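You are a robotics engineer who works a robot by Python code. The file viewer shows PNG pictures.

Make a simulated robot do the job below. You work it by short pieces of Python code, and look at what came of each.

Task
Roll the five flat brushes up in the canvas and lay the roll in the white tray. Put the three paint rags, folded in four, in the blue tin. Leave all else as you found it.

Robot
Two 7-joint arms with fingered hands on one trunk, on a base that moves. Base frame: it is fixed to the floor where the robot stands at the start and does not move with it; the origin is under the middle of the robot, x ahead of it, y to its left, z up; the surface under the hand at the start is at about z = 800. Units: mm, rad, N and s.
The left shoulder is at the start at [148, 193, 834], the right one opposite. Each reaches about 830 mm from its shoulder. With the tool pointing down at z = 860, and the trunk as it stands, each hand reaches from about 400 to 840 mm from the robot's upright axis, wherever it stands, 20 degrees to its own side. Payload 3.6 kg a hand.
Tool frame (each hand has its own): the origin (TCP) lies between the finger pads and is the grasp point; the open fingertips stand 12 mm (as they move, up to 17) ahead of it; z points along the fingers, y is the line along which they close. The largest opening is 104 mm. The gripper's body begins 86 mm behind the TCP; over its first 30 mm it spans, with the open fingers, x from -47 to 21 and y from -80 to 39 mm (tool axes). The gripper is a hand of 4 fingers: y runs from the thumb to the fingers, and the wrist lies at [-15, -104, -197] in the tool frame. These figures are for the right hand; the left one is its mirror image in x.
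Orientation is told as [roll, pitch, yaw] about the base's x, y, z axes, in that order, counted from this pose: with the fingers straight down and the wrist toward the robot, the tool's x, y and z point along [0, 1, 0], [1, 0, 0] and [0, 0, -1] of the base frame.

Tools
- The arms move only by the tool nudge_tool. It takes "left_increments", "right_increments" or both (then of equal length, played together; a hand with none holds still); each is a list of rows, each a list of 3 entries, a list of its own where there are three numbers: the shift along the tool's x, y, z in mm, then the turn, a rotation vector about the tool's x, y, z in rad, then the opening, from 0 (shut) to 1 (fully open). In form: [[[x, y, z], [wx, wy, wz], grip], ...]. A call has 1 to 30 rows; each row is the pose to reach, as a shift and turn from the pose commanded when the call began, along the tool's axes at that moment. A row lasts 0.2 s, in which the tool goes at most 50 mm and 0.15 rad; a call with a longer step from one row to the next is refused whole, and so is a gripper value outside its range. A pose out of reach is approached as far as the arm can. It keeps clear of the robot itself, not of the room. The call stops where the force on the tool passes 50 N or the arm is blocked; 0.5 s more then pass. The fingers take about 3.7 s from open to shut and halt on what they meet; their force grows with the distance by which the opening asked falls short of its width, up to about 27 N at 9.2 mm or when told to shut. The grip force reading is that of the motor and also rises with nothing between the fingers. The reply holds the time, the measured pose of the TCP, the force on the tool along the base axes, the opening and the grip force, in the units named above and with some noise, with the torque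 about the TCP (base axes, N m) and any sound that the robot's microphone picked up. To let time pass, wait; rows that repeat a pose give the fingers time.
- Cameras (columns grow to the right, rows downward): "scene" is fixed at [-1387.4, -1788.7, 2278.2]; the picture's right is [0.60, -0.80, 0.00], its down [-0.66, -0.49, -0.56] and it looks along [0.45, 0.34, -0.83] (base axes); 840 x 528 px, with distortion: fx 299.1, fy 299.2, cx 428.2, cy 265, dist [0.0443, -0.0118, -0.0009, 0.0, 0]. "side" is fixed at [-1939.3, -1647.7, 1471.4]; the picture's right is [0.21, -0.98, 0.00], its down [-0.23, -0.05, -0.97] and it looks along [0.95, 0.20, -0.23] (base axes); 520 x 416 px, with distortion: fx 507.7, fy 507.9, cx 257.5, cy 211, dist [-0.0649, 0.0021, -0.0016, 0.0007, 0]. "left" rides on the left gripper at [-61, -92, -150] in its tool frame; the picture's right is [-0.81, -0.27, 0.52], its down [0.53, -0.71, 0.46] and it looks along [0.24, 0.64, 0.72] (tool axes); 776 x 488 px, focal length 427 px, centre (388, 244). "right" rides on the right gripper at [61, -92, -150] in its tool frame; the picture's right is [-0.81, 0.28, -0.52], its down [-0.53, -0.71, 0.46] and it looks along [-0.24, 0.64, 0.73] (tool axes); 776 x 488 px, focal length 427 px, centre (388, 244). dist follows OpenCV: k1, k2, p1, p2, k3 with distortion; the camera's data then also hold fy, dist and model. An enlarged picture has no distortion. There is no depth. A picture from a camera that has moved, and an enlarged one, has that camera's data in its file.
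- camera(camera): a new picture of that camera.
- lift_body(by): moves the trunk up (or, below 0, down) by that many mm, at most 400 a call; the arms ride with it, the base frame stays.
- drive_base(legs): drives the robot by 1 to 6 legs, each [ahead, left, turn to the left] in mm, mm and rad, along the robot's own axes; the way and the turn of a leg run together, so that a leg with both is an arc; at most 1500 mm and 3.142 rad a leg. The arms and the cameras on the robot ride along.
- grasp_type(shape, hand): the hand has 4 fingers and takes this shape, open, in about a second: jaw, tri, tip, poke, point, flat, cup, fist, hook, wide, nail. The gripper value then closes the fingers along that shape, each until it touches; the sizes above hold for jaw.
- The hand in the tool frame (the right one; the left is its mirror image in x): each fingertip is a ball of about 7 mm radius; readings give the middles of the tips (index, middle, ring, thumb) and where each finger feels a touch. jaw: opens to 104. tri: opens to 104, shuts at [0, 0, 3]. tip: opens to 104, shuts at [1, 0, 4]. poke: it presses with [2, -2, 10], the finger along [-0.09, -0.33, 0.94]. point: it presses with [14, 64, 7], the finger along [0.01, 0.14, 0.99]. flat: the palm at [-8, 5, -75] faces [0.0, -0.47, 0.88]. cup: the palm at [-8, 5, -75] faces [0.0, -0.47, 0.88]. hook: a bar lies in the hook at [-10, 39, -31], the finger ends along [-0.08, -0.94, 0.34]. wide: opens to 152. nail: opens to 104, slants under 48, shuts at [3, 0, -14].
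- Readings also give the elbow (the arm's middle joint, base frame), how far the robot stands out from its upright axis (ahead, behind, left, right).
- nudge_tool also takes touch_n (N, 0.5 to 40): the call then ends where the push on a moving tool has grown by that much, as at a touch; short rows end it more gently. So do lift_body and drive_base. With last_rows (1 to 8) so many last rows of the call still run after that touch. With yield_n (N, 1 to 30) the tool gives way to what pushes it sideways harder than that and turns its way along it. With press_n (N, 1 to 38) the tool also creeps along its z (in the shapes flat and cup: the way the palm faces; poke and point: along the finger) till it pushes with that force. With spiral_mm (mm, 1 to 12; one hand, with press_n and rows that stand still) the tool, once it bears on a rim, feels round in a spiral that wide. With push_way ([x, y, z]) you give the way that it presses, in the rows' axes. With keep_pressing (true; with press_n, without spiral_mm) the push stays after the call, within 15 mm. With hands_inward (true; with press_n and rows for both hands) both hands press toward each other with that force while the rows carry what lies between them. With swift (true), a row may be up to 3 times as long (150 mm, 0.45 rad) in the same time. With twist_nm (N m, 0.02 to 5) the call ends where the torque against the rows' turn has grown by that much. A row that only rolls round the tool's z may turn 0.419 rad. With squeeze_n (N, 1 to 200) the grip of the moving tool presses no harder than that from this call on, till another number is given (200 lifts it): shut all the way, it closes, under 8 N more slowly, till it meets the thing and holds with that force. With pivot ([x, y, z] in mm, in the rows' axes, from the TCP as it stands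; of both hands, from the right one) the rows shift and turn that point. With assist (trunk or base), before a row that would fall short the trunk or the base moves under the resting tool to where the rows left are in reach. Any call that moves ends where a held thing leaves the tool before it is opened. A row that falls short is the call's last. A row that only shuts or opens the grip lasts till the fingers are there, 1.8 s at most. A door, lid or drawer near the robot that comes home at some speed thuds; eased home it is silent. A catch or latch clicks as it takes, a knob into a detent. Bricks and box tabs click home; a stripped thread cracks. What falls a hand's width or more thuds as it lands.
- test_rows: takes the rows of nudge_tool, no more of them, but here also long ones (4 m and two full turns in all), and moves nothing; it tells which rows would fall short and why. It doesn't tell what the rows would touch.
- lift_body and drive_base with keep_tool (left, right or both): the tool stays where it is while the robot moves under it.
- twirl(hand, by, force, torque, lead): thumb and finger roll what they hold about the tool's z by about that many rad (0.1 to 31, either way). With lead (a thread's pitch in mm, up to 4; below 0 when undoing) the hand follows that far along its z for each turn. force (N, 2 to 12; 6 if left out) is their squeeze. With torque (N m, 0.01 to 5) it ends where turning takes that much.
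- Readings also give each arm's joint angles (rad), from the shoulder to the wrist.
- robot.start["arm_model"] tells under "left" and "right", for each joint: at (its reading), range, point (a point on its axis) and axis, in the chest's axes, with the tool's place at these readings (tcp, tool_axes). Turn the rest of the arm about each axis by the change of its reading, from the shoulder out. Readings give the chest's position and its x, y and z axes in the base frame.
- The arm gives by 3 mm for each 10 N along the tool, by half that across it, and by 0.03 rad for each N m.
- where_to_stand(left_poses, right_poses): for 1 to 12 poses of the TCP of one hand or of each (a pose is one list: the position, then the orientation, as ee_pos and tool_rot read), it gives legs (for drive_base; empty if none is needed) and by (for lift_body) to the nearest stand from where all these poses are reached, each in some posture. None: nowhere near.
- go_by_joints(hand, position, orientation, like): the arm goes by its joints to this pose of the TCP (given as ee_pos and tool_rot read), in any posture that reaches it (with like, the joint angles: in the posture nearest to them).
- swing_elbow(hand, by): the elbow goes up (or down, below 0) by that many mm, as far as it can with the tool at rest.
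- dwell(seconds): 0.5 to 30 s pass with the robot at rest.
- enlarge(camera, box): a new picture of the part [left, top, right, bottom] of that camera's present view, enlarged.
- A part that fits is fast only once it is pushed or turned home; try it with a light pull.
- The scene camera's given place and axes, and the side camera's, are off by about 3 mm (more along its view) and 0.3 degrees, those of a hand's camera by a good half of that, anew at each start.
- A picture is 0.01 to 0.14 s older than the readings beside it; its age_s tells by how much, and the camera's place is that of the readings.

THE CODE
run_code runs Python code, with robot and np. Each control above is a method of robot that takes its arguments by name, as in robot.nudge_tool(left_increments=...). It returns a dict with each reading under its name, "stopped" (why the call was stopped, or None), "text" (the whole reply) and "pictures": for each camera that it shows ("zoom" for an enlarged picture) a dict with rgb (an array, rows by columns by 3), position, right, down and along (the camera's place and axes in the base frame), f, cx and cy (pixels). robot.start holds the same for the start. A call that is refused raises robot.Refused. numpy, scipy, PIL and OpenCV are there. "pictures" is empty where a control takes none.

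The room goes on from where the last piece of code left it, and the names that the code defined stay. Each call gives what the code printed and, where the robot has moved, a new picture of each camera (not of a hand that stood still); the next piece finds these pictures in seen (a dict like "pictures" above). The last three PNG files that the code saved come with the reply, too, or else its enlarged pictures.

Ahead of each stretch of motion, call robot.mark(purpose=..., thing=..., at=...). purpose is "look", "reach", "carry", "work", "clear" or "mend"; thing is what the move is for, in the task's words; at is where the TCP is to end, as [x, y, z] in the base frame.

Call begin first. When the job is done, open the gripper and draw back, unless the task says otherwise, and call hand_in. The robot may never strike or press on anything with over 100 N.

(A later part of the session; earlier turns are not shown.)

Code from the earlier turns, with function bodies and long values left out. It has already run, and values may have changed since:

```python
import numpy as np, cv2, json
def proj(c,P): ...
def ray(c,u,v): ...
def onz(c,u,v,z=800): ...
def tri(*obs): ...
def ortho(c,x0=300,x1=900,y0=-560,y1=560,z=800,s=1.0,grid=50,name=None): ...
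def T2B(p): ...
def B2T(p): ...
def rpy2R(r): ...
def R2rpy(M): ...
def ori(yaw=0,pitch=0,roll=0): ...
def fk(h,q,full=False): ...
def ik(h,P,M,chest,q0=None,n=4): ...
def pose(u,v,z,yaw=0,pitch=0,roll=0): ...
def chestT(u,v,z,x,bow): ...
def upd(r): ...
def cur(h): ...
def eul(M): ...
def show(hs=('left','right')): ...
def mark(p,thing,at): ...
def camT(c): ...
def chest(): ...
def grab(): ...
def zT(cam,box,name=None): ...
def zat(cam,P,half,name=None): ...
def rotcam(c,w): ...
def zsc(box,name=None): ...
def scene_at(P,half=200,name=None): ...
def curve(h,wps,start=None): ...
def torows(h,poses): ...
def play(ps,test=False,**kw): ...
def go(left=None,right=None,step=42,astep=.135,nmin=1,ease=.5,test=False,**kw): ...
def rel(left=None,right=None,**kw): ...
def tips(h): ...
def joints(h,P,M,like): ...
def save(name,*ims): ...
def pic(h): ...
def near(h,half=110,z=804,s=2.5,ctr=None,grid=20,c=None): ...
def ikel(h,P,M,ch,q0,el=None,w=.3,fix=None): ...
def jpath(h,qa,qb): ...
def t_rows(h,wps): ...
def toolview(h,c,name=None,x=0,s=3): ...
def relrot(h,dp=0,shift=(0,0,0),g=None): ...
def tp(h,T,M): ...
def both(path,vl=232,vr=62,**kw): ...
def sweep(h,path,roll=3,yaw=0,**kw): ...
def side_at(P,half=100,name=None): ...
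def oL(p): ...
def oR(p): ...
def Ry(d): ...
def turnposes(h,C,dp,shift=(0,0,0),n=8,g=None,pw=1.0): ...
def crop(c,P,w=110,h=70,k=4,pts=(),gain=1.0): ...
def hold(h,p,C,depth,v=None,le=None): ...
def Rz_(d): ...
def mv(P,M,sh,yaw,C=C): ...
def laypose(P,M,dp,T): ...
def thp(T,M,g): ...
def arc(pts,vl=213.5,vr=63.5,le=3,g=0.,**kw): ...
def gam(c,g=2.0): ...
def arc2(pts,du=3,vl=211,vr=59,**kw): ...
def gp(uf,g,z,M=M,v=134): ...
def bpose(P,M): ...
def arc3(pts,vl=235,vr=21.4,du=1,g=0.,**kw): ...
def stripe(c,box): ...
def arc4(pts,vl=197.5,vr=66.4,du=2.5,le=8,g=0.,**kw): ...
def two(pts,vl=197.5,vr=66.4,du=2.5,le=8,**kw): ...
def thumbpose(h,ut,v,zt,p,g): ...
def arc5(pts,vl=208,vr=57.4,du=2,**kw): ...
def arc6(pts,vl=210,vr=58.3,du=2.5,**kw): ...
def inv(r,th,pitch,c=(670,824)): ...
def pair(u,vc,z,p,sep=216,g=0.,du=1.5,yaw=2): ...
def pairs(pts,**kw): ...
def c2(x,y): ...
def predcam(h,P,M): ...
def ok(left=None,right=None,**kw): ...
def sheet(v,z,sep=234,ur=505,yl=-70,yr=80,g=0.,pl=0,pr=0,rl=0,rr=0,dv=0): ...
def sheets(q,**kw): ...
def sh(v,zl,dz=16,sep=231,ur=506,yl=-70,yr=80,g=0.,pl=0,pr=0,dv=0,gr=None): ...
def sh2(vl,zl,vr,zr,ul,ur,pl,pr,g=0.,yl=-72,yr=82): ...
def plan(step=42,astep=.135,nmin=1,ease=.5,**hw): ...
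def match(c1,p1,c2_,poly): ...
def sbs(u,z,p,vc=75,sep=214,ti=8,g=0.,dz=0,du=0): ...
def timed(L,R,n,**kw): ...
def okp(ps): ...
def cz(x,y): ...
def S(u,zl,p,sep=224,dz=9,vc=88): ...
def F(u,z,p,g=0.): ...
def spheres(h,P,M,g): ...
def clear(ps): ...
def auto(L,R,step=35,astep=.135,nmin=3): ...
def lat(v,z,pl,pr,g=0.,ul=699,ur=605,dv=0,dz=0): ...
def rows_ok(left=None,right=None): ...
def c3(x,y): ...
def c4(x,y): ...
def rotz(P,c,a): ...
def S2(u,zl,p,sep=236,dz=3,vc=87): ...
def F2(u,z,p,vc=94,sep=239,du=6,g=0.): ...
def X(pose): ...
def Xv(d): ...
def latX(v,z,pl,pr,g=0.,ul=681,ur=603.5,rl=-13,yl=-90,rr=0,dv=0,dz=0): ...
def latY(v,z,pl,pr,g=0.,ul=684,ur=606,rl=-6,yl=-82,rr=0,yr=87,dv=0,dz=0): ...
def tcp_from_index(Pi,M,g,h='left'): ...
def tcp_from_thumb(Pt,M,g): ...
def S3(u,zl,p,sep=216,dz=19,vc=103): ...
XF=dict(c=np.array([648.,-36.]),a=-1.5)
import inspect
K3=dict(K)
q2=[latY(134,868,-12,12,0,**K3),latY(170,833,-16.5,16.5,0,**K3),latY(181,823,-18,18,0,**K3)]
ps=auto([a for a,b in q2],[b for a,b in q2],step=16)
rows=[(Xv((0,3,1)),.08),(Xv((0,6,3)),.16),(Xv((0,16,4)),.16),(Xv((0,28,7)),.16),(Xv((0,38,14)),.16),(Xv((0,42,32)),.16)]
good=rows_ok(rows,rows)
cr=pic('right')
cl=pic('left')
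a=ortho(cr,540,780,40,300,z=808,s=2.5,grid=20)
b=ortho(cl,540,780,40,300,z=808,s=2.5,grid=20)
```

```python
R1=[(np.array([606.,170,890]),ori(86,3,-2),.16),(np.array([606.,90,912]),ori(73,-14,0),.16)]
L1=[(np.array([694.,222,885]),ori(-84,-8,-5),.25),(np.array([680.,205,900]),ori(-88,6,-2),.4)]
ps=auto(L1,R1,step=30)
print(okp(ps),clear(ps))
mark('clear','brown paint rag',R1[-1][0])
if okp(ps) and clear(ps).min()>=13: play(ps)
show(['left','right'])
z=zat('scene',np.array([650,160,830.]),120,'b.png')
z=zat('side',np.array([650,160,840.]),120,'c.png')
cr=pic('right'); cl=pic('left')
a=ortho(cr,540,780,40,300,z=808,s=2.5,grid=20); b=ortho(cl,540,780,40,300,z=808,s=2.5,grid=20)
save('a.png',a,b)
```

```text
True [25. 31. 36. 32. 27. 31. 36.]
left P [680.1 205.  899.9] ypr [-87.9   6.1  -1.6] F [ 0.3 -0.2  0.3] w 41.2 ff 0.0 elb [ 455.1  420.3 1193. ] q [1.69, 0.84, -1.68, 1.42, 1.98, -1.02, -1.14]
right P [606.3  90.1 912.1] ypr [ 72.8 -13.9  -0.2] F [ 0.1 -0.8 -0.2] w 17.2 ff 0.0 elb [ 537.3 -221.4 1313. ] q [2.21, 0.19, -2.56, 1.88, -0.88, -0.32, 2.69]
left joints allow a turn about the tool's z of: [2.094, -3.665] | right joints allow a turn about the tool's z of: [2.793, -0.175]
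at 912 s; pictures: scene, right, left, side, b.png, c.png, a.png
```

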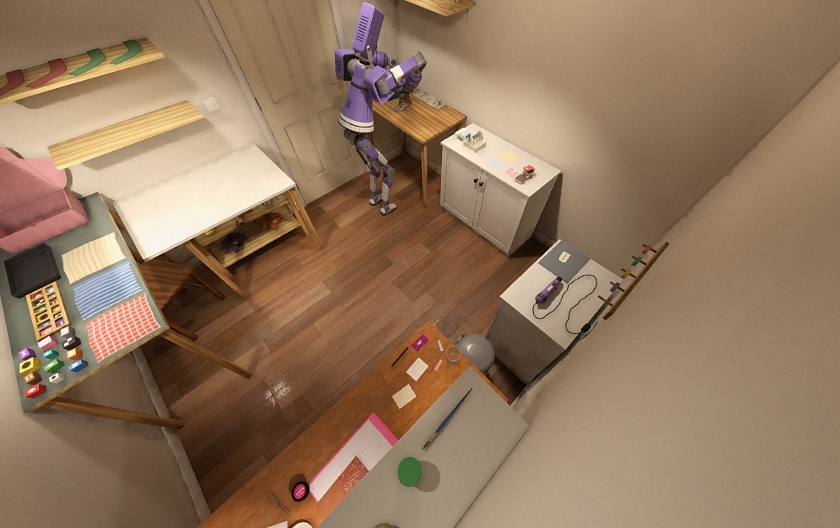

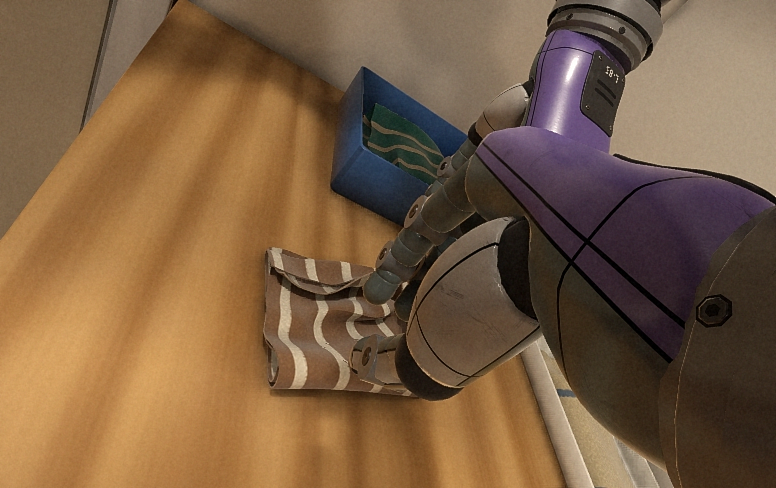

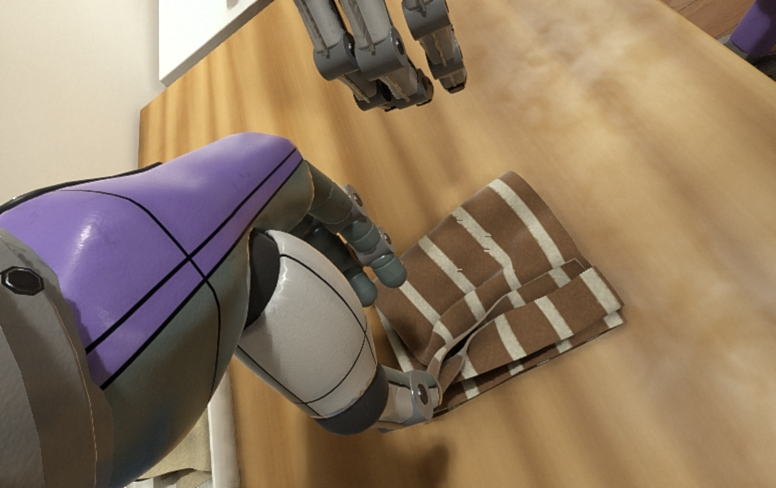

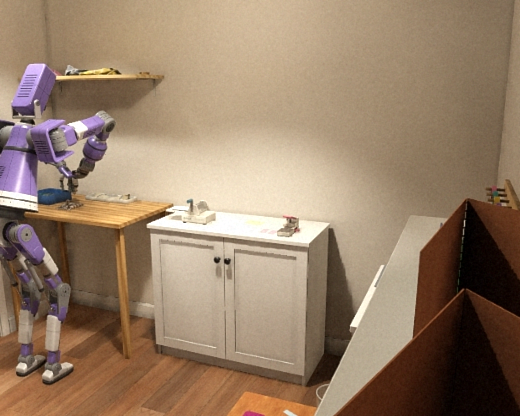

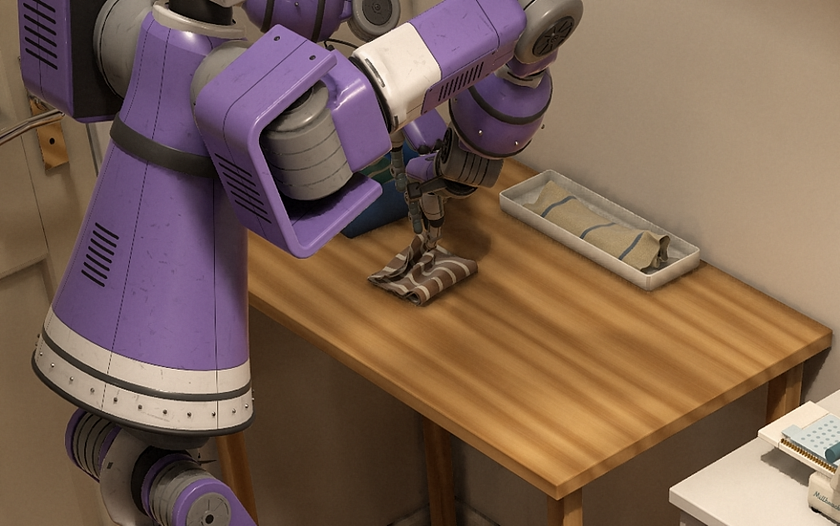

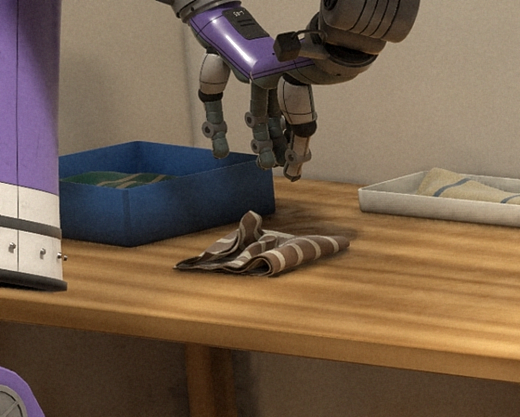

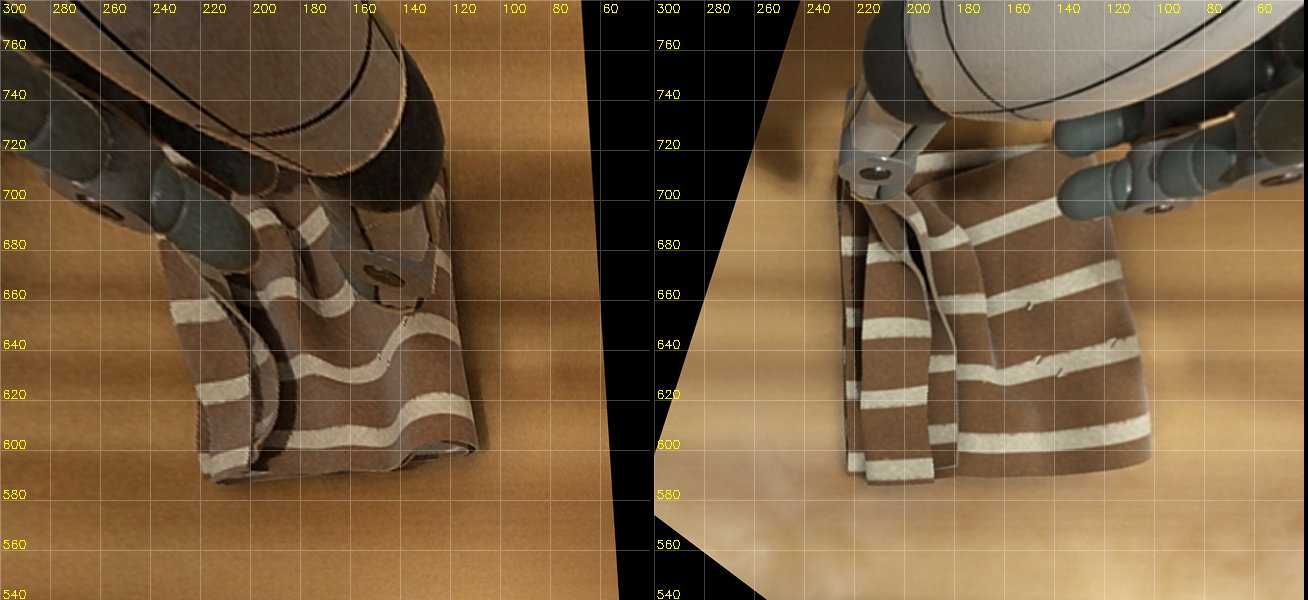

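```python
zl=zT('left',[370,150,650,450],'a.png'); zr=zT('right',[240,230,440,410],'b.png'); zs=zat('side',np.array([650,170,815.]),60,'c.png')
print(zl['rgb'].shape,zr['rgb'].shape,zs['rgb'].shape)
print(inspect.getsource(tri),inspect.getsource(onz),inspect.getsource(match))
```

```text
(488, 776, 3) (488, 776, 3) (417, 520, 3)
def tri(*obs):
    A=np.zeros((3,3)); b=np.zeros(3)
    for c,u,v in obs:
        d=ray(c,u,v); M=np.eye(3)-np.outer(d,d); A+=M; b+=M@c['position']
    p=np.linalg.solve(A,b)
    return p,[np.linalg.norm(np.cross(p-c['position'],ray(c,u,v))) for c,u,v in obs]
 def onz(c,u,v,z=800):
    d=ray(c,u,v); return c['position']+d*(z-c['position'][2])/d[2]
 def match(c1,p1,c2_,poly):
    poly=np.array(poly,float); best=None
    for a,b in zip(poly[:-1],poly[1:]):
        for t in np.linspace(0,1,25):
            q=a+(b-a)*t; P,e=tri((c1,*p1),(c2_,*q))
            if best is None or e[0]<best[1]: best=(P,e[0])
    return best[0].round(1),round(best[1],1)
at 912 s; pictures: a.png, b.png, c.png
```

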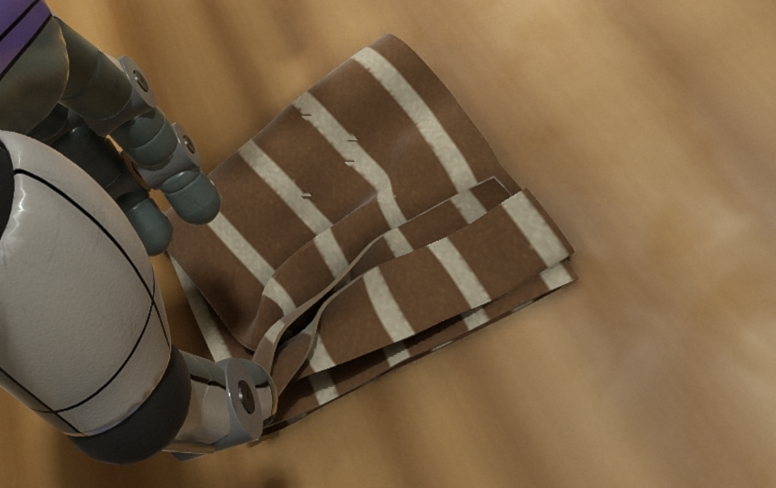

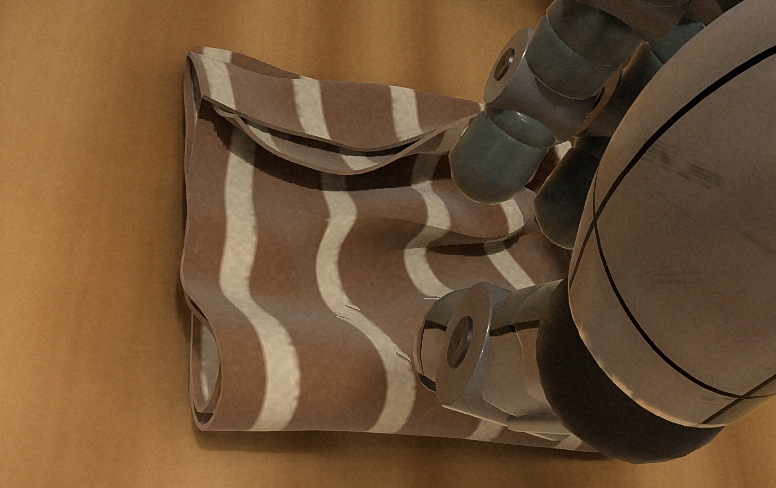

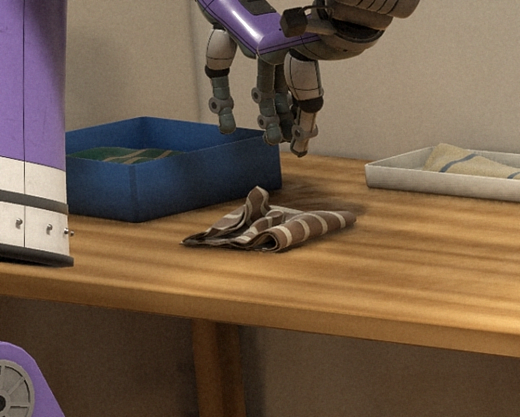

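```python
for n,a,b in [('flapfold near',(573,252),(190,52)),('flap corner',(527,188),(203,97)),('flap corner2',(495,178),(218,108)),('fold near',(388,35),(197,430)),
  ('flap edge s2',(438,241),(315,136)),('flap edge s3',(371,269),(408,139)),('flap edge2 s2',(392,232),(365,171)),('flapfold s2',(478,304),(307,79)),('flapfold s3',(403,337),(402,87))]:
    P,e=tri((zl,*a),(zr,*b)); print(n,P.round(1),np.round(e,1))
print('bottom corner',onz(zl,577,280,804).round(1),onz(zl,252,443,804).round(1))
sc=zat('scene',np.array([650,170,815.]),60,'a.png')
for pt in [(258,186)]:
    for u in (680,690,700,710):
        d=ray(zs,*pt); t=(u-zs['position'][0])/d[0]; P=zs['position']+d*t; print(P.round(1),proj(sc,P)[0].round(),proj(zl,P)[0].round())
```

```text
flapfold near [586.8 214.6 808.5] [0.5 0.5]
flap corner [588.4 191.7 817.7] [0.6 0.6]
flap corner2 [593.4 185.7 821.3] [1.6 1.6]
fold near [597.5 105.6 812.7] [0.1 0.1]
flap edge s2 [621.9 193.5 815. ] [0.3 0.3]
flap edge s3 [646. 195. 824.] [0.2 0.2]
flap edge2 s2 [634.7 184.  818.4] [0.9 0.9]
flapfold s2 [621.  217.4 810.9] [0.3 0.3]
flapfold s3 [647.4 218.9 819.5] [0.5 0.5]
bottom corner [589.7 222.2 804. ] [715.5 226.7 804. ]
[680.  202.2 832.3] [423. 235.] [284. 326.]
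[690.  211.7 829.5] [425. 232.] [272. 365.]
[700.  221.2 826.7] [426. 229.] [260. 405.]
[710.  230.6 823.9] [427. 226.] [247. 445.]
at 912 s; pictures: a.png
```

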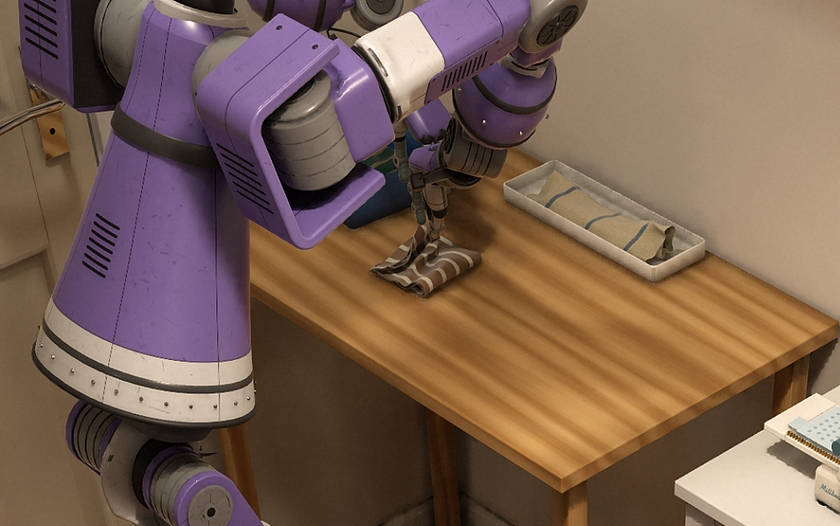

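```python
print(zl['position'].round(),zr['position'].round())
for p in [(388,35),(350,57),(300,95),(245,142),(205,178),(170,208)]: print('L',onz(zl,*p,818).round(1))
for p in [(200,431),(280,432),(390,433),(480,440),(590,455)]: print('R',onz(zr,*p,807).round(1))
print('far edge', [onz(zl,*p,805).round(1) for p in [(170,255),(190,305),(212,358)]])
print('far edge top', [onz(zl,*p,810).round(1) for p in [(172,255),(205,300),(235,340),(250,350)]])
a=ortho(zl,560,760,80,260,z=810,s=4,grid=20); b=ortho(zr,560,760,80,260,z=810,s=4,grid=20)
save('a.png',a,b)
```

```text
[ 620.  278. 1060.] [ 510.  -11. 1035.]
L [598.  109.3 818. ]
L [615.1 109.2 818. ]
L [640.2 113.  818. ]
L [669.6 119.6 818. ]
L [691.7 125.2 818. ]
L [711.1 129.6 818. ]
R [600.5 108.5 807. ]
R [619.3 111.8 807. ]
R [648.1 116.9 807. ]
R [674.4 119.9 807. ]
R [710.2 122.3 807. ]
far edge [array([723. , 142.6, 805. ]), array([721.4, 167.6, 805. ]), array([719.5, 191.9, 805. ])]
far edge top [array([720.1, 145.7, 810. ]), array([712.5, 170.9, 810. ]), array([706.2, 191.2, 810. ]), array([701.9, 197.3, 810. ])]
at 912 s; pictures: a.png
```

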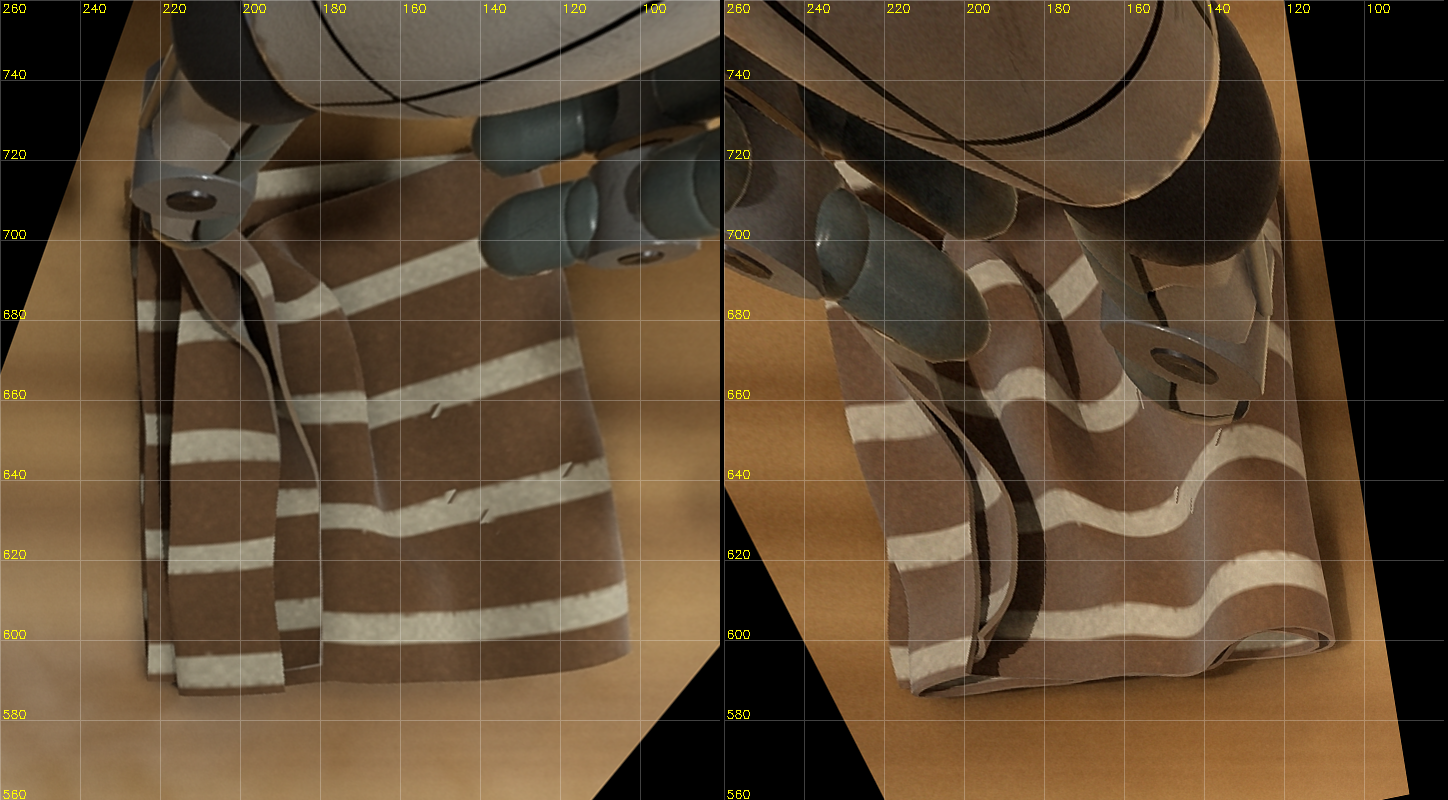

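```python
R1=[(np.array([612.,15,925]),ori(56,-27,0),.2)]
L1=[(np.array([689.,208,866]),ori(-88,0,-4),.42)]
ps=auto(L1,R1,step=25)
print(okp(ps),clear(ps))
mark('mend','brown paint rag, far corner of the upper half',L1[-1][0])
if okp(ps) and clear(ps).min()>=13: play(ps)
show(['left','right'])
zl=zat('left',np.array([670,195,820.]),90,'a.png'); zr=zat('right',np.array([670,195,820.]),110,'b.png'); zs=zat('side',np.array([650,170,815.]),60,'c.png')
```

```text
True [ 53.  82. 109. 128.]
left P [688.7 207.4 866. ] ypr [-88.   -0.2  -4.5] F [ 0.8 -0.4  0. ] w 43.4 ff 0.0 elb [ 460.3  402.9 1164. ] q [1.56, 0.77, -1.61, 1.19, 2.14, -1.06, -1.37]
right P [611.5  14.7 925.1] ypr [ 55.7 -27.    0.4] F [ 0.9 -0.7  0. ] w 20.9 ff 0.0 elb [ 500.3 -342.  1265. ] q [2.06, 0.61, -2.51, 2.1, -0.78, -0.6, 2.33]
left joints allow a turn about the tool's z of: [1.047, -0.698] | right joints allow a turn about the tool's z of: [2.443, -0.349]
at 913 s; pictures: scene, right, left, side, a.png, b.png, c.png
```

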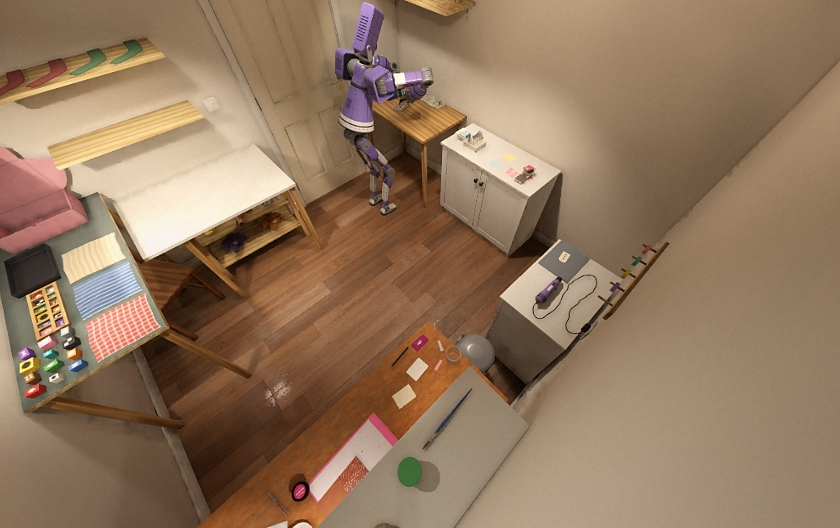

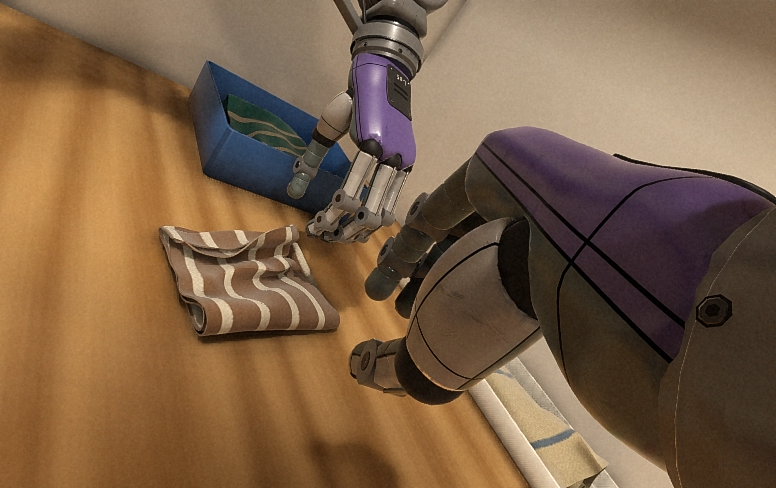

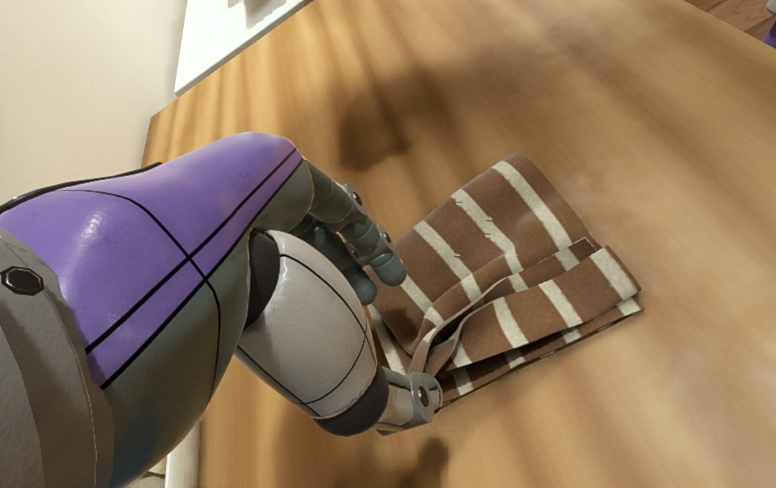

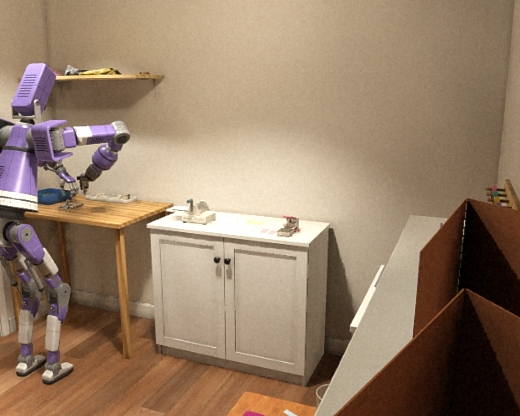

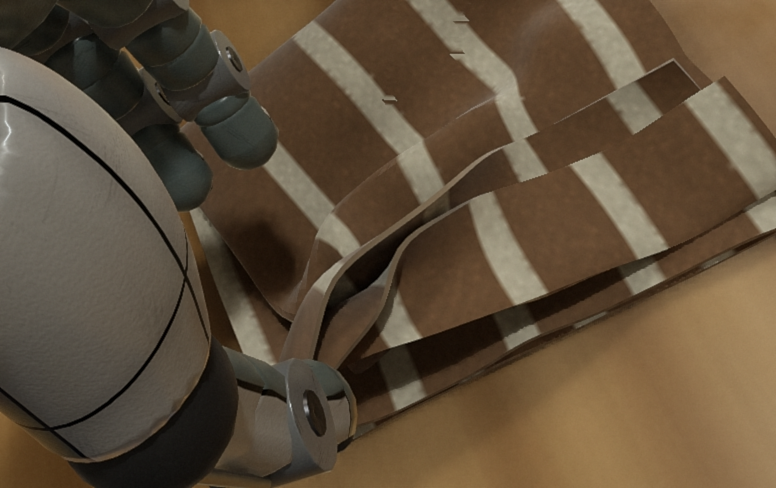

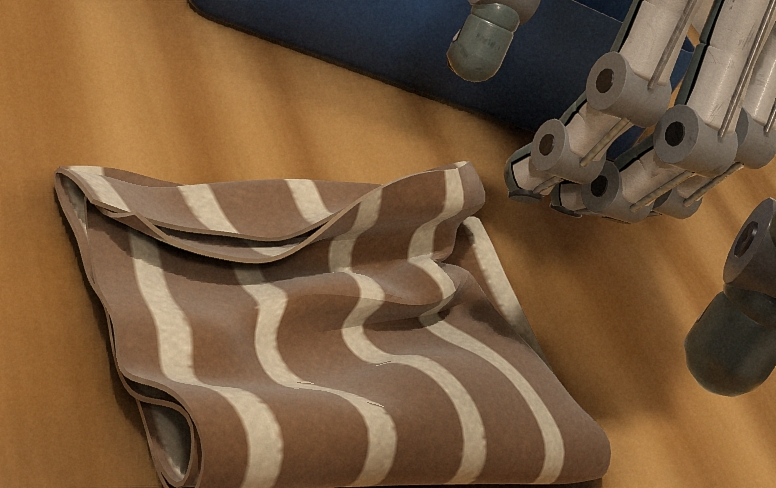

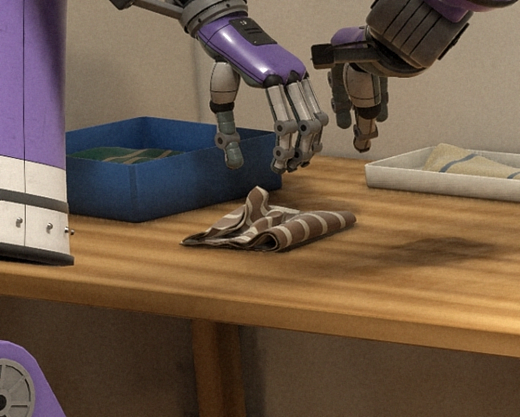

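```python
polyL=[(500,148),(450,185),(400,225),(350,258),(330,290),(320,330),(313,362)]
for p in [(330,224),(373,190),(410,174),(452,164),(470,163)]: print(p,match(zr,p,zl,polyL))
for n,a,b in [('s3 edge',(435,195),(374,190)),('s4 edge',(338,272),(452,165)),('s4 valley',(352,248),(420,255)),('s4 ridge',(335,220),(445,290)),('far valley',(290,320),(450,255))]:
    P,e=tri((zl,*a),(zr,*b)); print(n,P.round(1),np.round(e,1))
for p in [(470,163),(483,185),(470,215)]:
    print(p,[onz(zr,*p,z).round() for z in (810,820,830,840)])
print(tips('left'))
```

```text
(330, 224) (array([646.8, 190.3, 826.1]), np.float64(0.0))
(373, 190) (array([657.3, 197.9, 834.9]), np.float64(0.0))
(410, 174) (array([667.9, 202.8, 839.8]), np.float64(0.1))
(452, 164) (array([686.4, 214.7, 839.2]), np.float64(0.0))
(470, 163) (array([692.7, 219.3, 838. ]), np.float64(2.1))
s3 edge [655.  196.4 835.9] [1.4 1.4]
s4 edge [679.3 206.7 843.6] [1.4 1.4]
s4 valley [678.1 191.8 821. ] [0.1 0.1]
s4 ridge [681.8 180.7 818.7] [1.7 1.7]
far valley [696.9 201.  817. ] [2.5 2.5]
(470, 163) [array([730., 266., 810.]), array([718., 250., 820.]), array([705., 233., 830.]), array([693., 217., 840.])]
(483, 185) [array([731., 254., 810.]), array([718., 238., 820.]), array([706., 222., 830.]), array([694., 207., 840.])]
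(470, 215) [array([718., 234., 810.]), array([706., 219., 820.]), array([694., 204., 830.]), array([683., 189., 840.])]
[[683.7 178.2 862.8]
 [700.3 179.7 861.3]
 [716.6 178.9 863.9]
 [687.6 236.4 863.2]]
at 913 s; pictures: none, as the robot has not moved
```

```python
M=ori(-88,6,-3)
L=[(np.array([690.,178,852]),ori(-88,4,-3),.2),(np.array([690.,166,830]),M,.04),(np.array([690.,165,819]),M,0.03)]
ps=auto(L,None,step=12)
print(okp(ps),len(ps['left']))
mark('mend','brown paint rag, upper half near the fold',L[-1][0])
if okp(ps): play(ps)
show(['left']); print(tips('left'))
zr=zat('right',np.array([670,170,820.]),120,'b.png')
```

```text
True 9
STOP: stopped in row 9 (left hand): the held thing left the tool; the commanded pose is now the measured one
STOPPED stopped in row 9 (left hand): the held thing left the tool; the commanded pose is now the measured one
left P [690.4 165.2 819.2] ypr [-87.9   5.9  -2.8] F [ 0.5 -0.5  0.3] w 3.6 ff 0.0 elb [ 479.5  369.8 1150. ] q [1.55, 0.64, -1.7, 1.18, 2.0, -0.92, -1.24]
left joints allow a turn about the tool's z of: [0.873, -0.524] | stopped in row 9 (left hand): the held thing left the tool; the commanded pose is now the measured one
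[[684.3 157.3 814.9]
 [701.4 156.6 813.8]
 [718.  156.7 816.1]
 [689.3 173.9 816.6]]
at 916 s; pictures: scene, left, side, b.png
```

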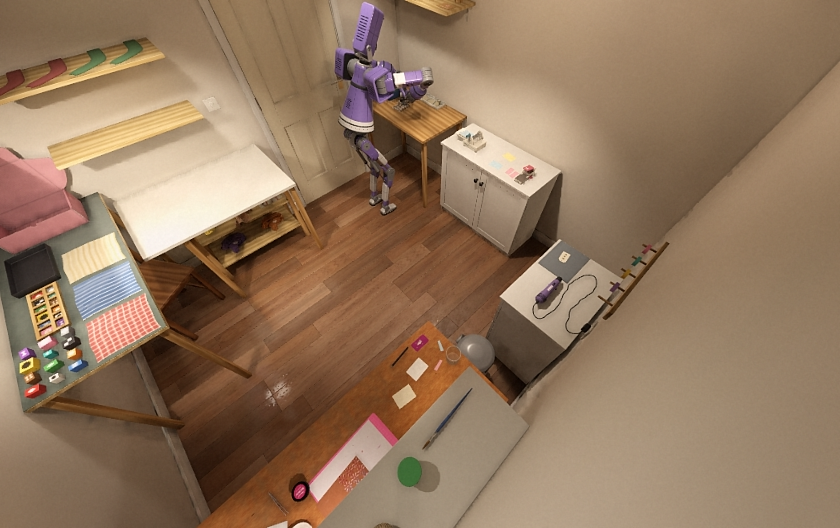

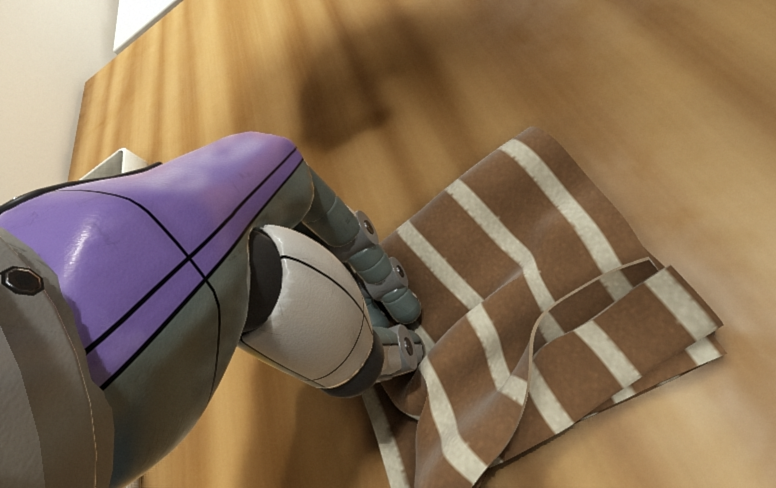

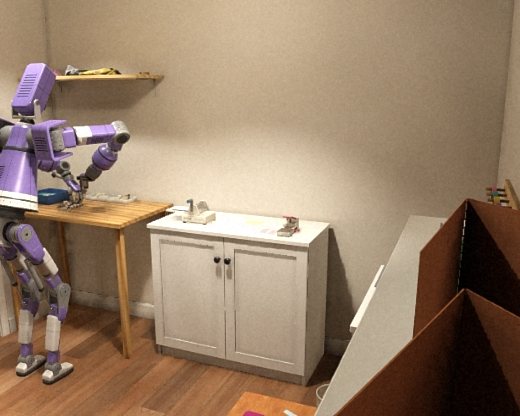

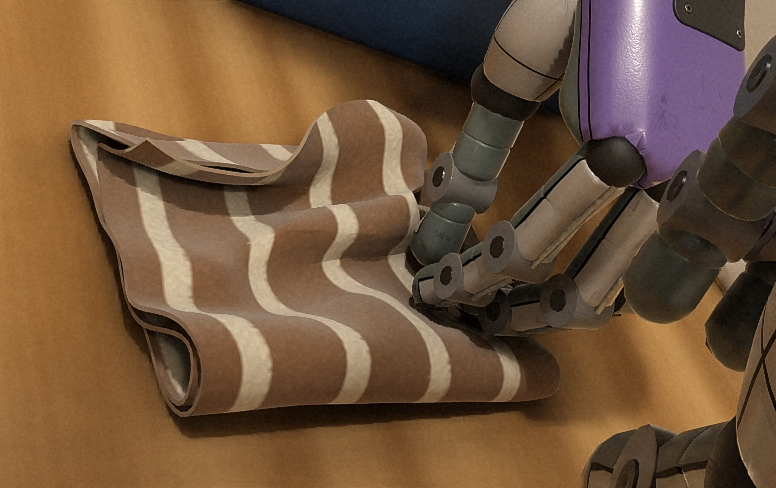

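```python
g=0.03
rows=[((0,0,0),g)]*3+[((4*k/8,-30*k/8,0),g) for k in range(1,9)]
mark('mend','brown paint rag, upper half near the fold',cur('left')[0]+[4,-30,-4])
rel(left=rows,press_n=2)
show(['left']); print(tips('left'))
zr=zat('right',np.array([670,170,820.]),120,'b.png')
cl=pic('left'); cr=pic('right')
a=ortho(cl,560,760,80,260,z=808,s=4,grid=20); b=ortho(cr,560,760,80,260,z=808,s=4,grid=20)
save('a.png',a,b)
```

```text
left P [694.4 135.8 815. ] ypr [-87.9   5.9  -2.7] F [0.6 0.4 3.7] w 3.4 ff 0.2 elb [ 489.   351.2 1144. ] q [1.54, 0.57, -1.7, 1.15, 1.98, -0.91, -1.19]
left joints allow a turn about the tool's z of: [0.698, -0.349]
[[688.3 128.  810.7]
 [703.9 128.4 809.7]
 [722.1 127.3 811.9]
 [694.1 145.9 812.7]]
at 919 s; pictures: scene, left, side, b.png, a.png
```

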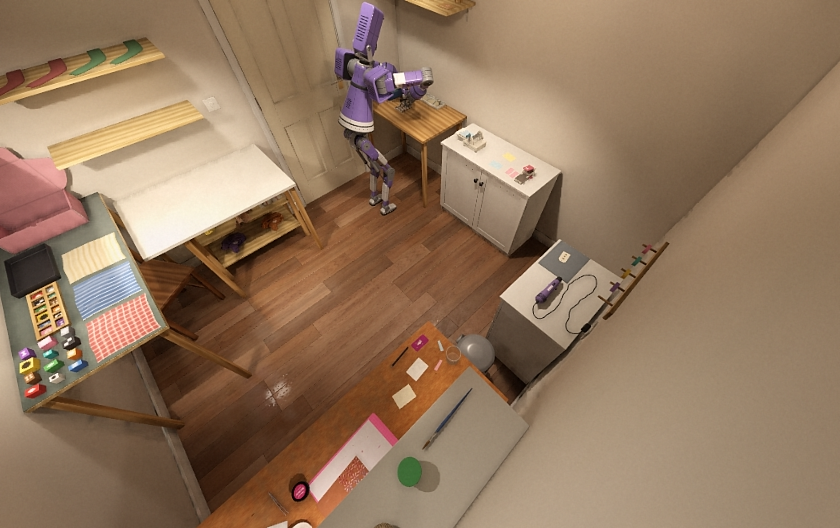

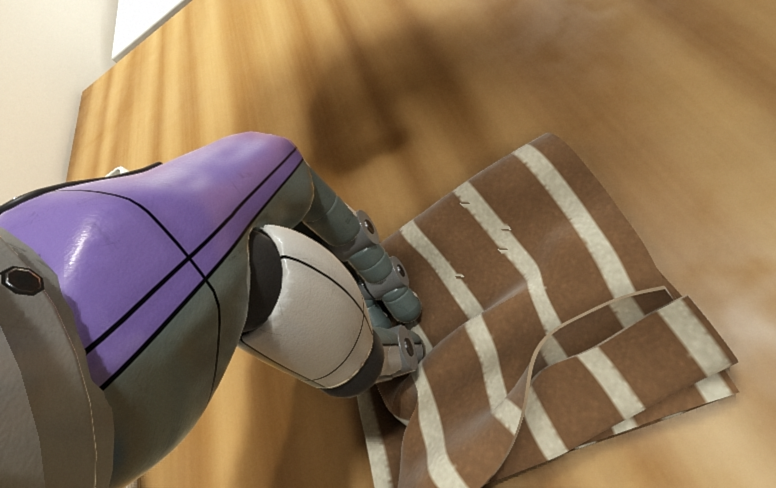

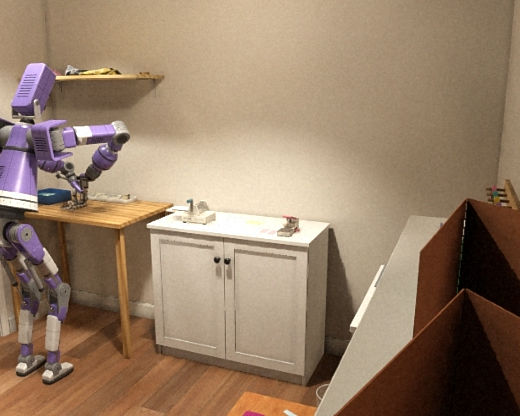

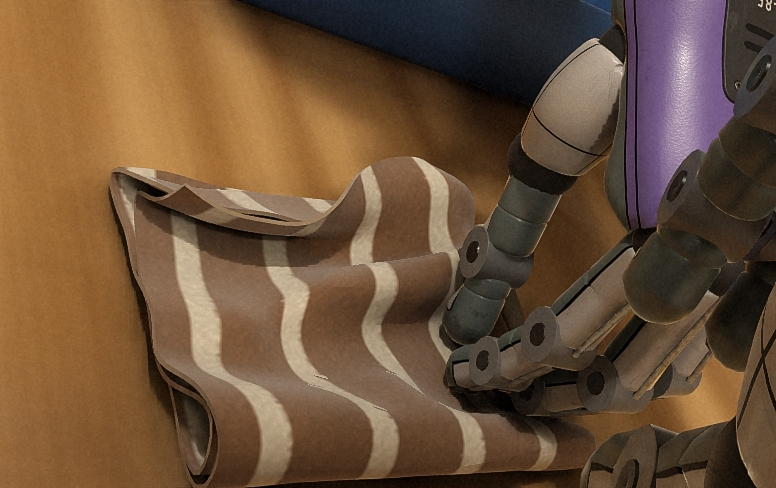

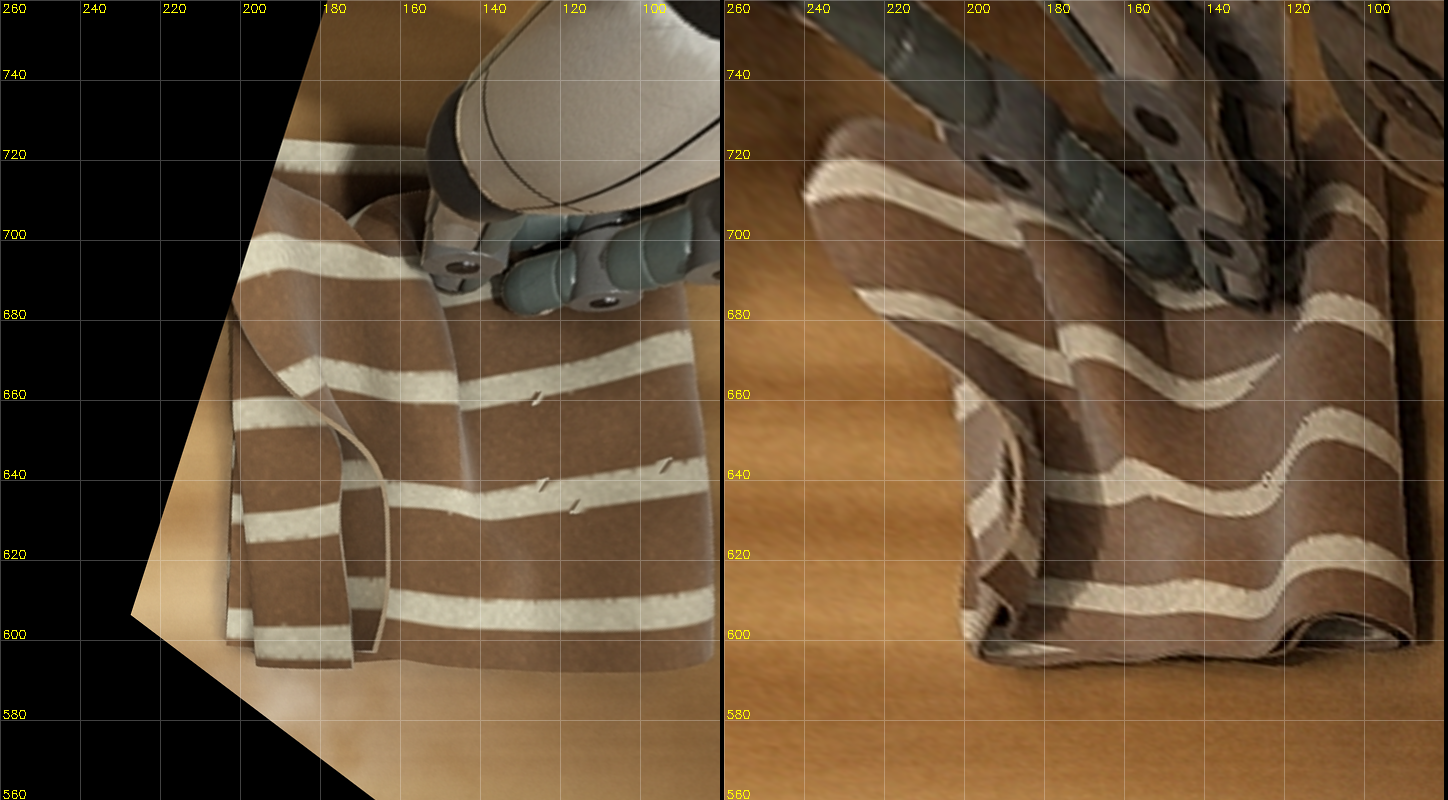

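```python
L=[(np.array([694.,136,832]),ori(-88,5,-3),.06),(np.array([690.,156,850]),ori(-88,2,-2),.3)]
ps=auto(L,None,step=12)
mark('mend','brown paint rag, ridge in the upper half',L[-1][0])
if okp(ps): play(ps)
show(['left']); print(tips('left'))
zr=zat('right',np.array([670,150,820.]),120,'b.png')
zl=zT('left',[340,140,720,488],'a.png')
zs=zat('side',np.array([650,150,815.]),60,'c.png')
```

```text
left P [689.4 155.9 849.4] ypr [-88.    2.   -2.2] F [ 0.6 -0.2 -0.1] w 30.1 ff 0.0 elb [ 472.9  383.9 1156. ] q [1.55, 0.69, -1.63, 1.26, 2.01, -0.94, -1.22]
left joints allow a turn about the tool's z of: [1.047, -0.524]
[[683.7 132.8 844.4]
 [701.3 135.1 844.8]
 [718.4 134.5 847.5]
 [687.6 179.2 847.4]]
at 921 s; pictures: scene, left, side, b.png, a.png, c.png
```

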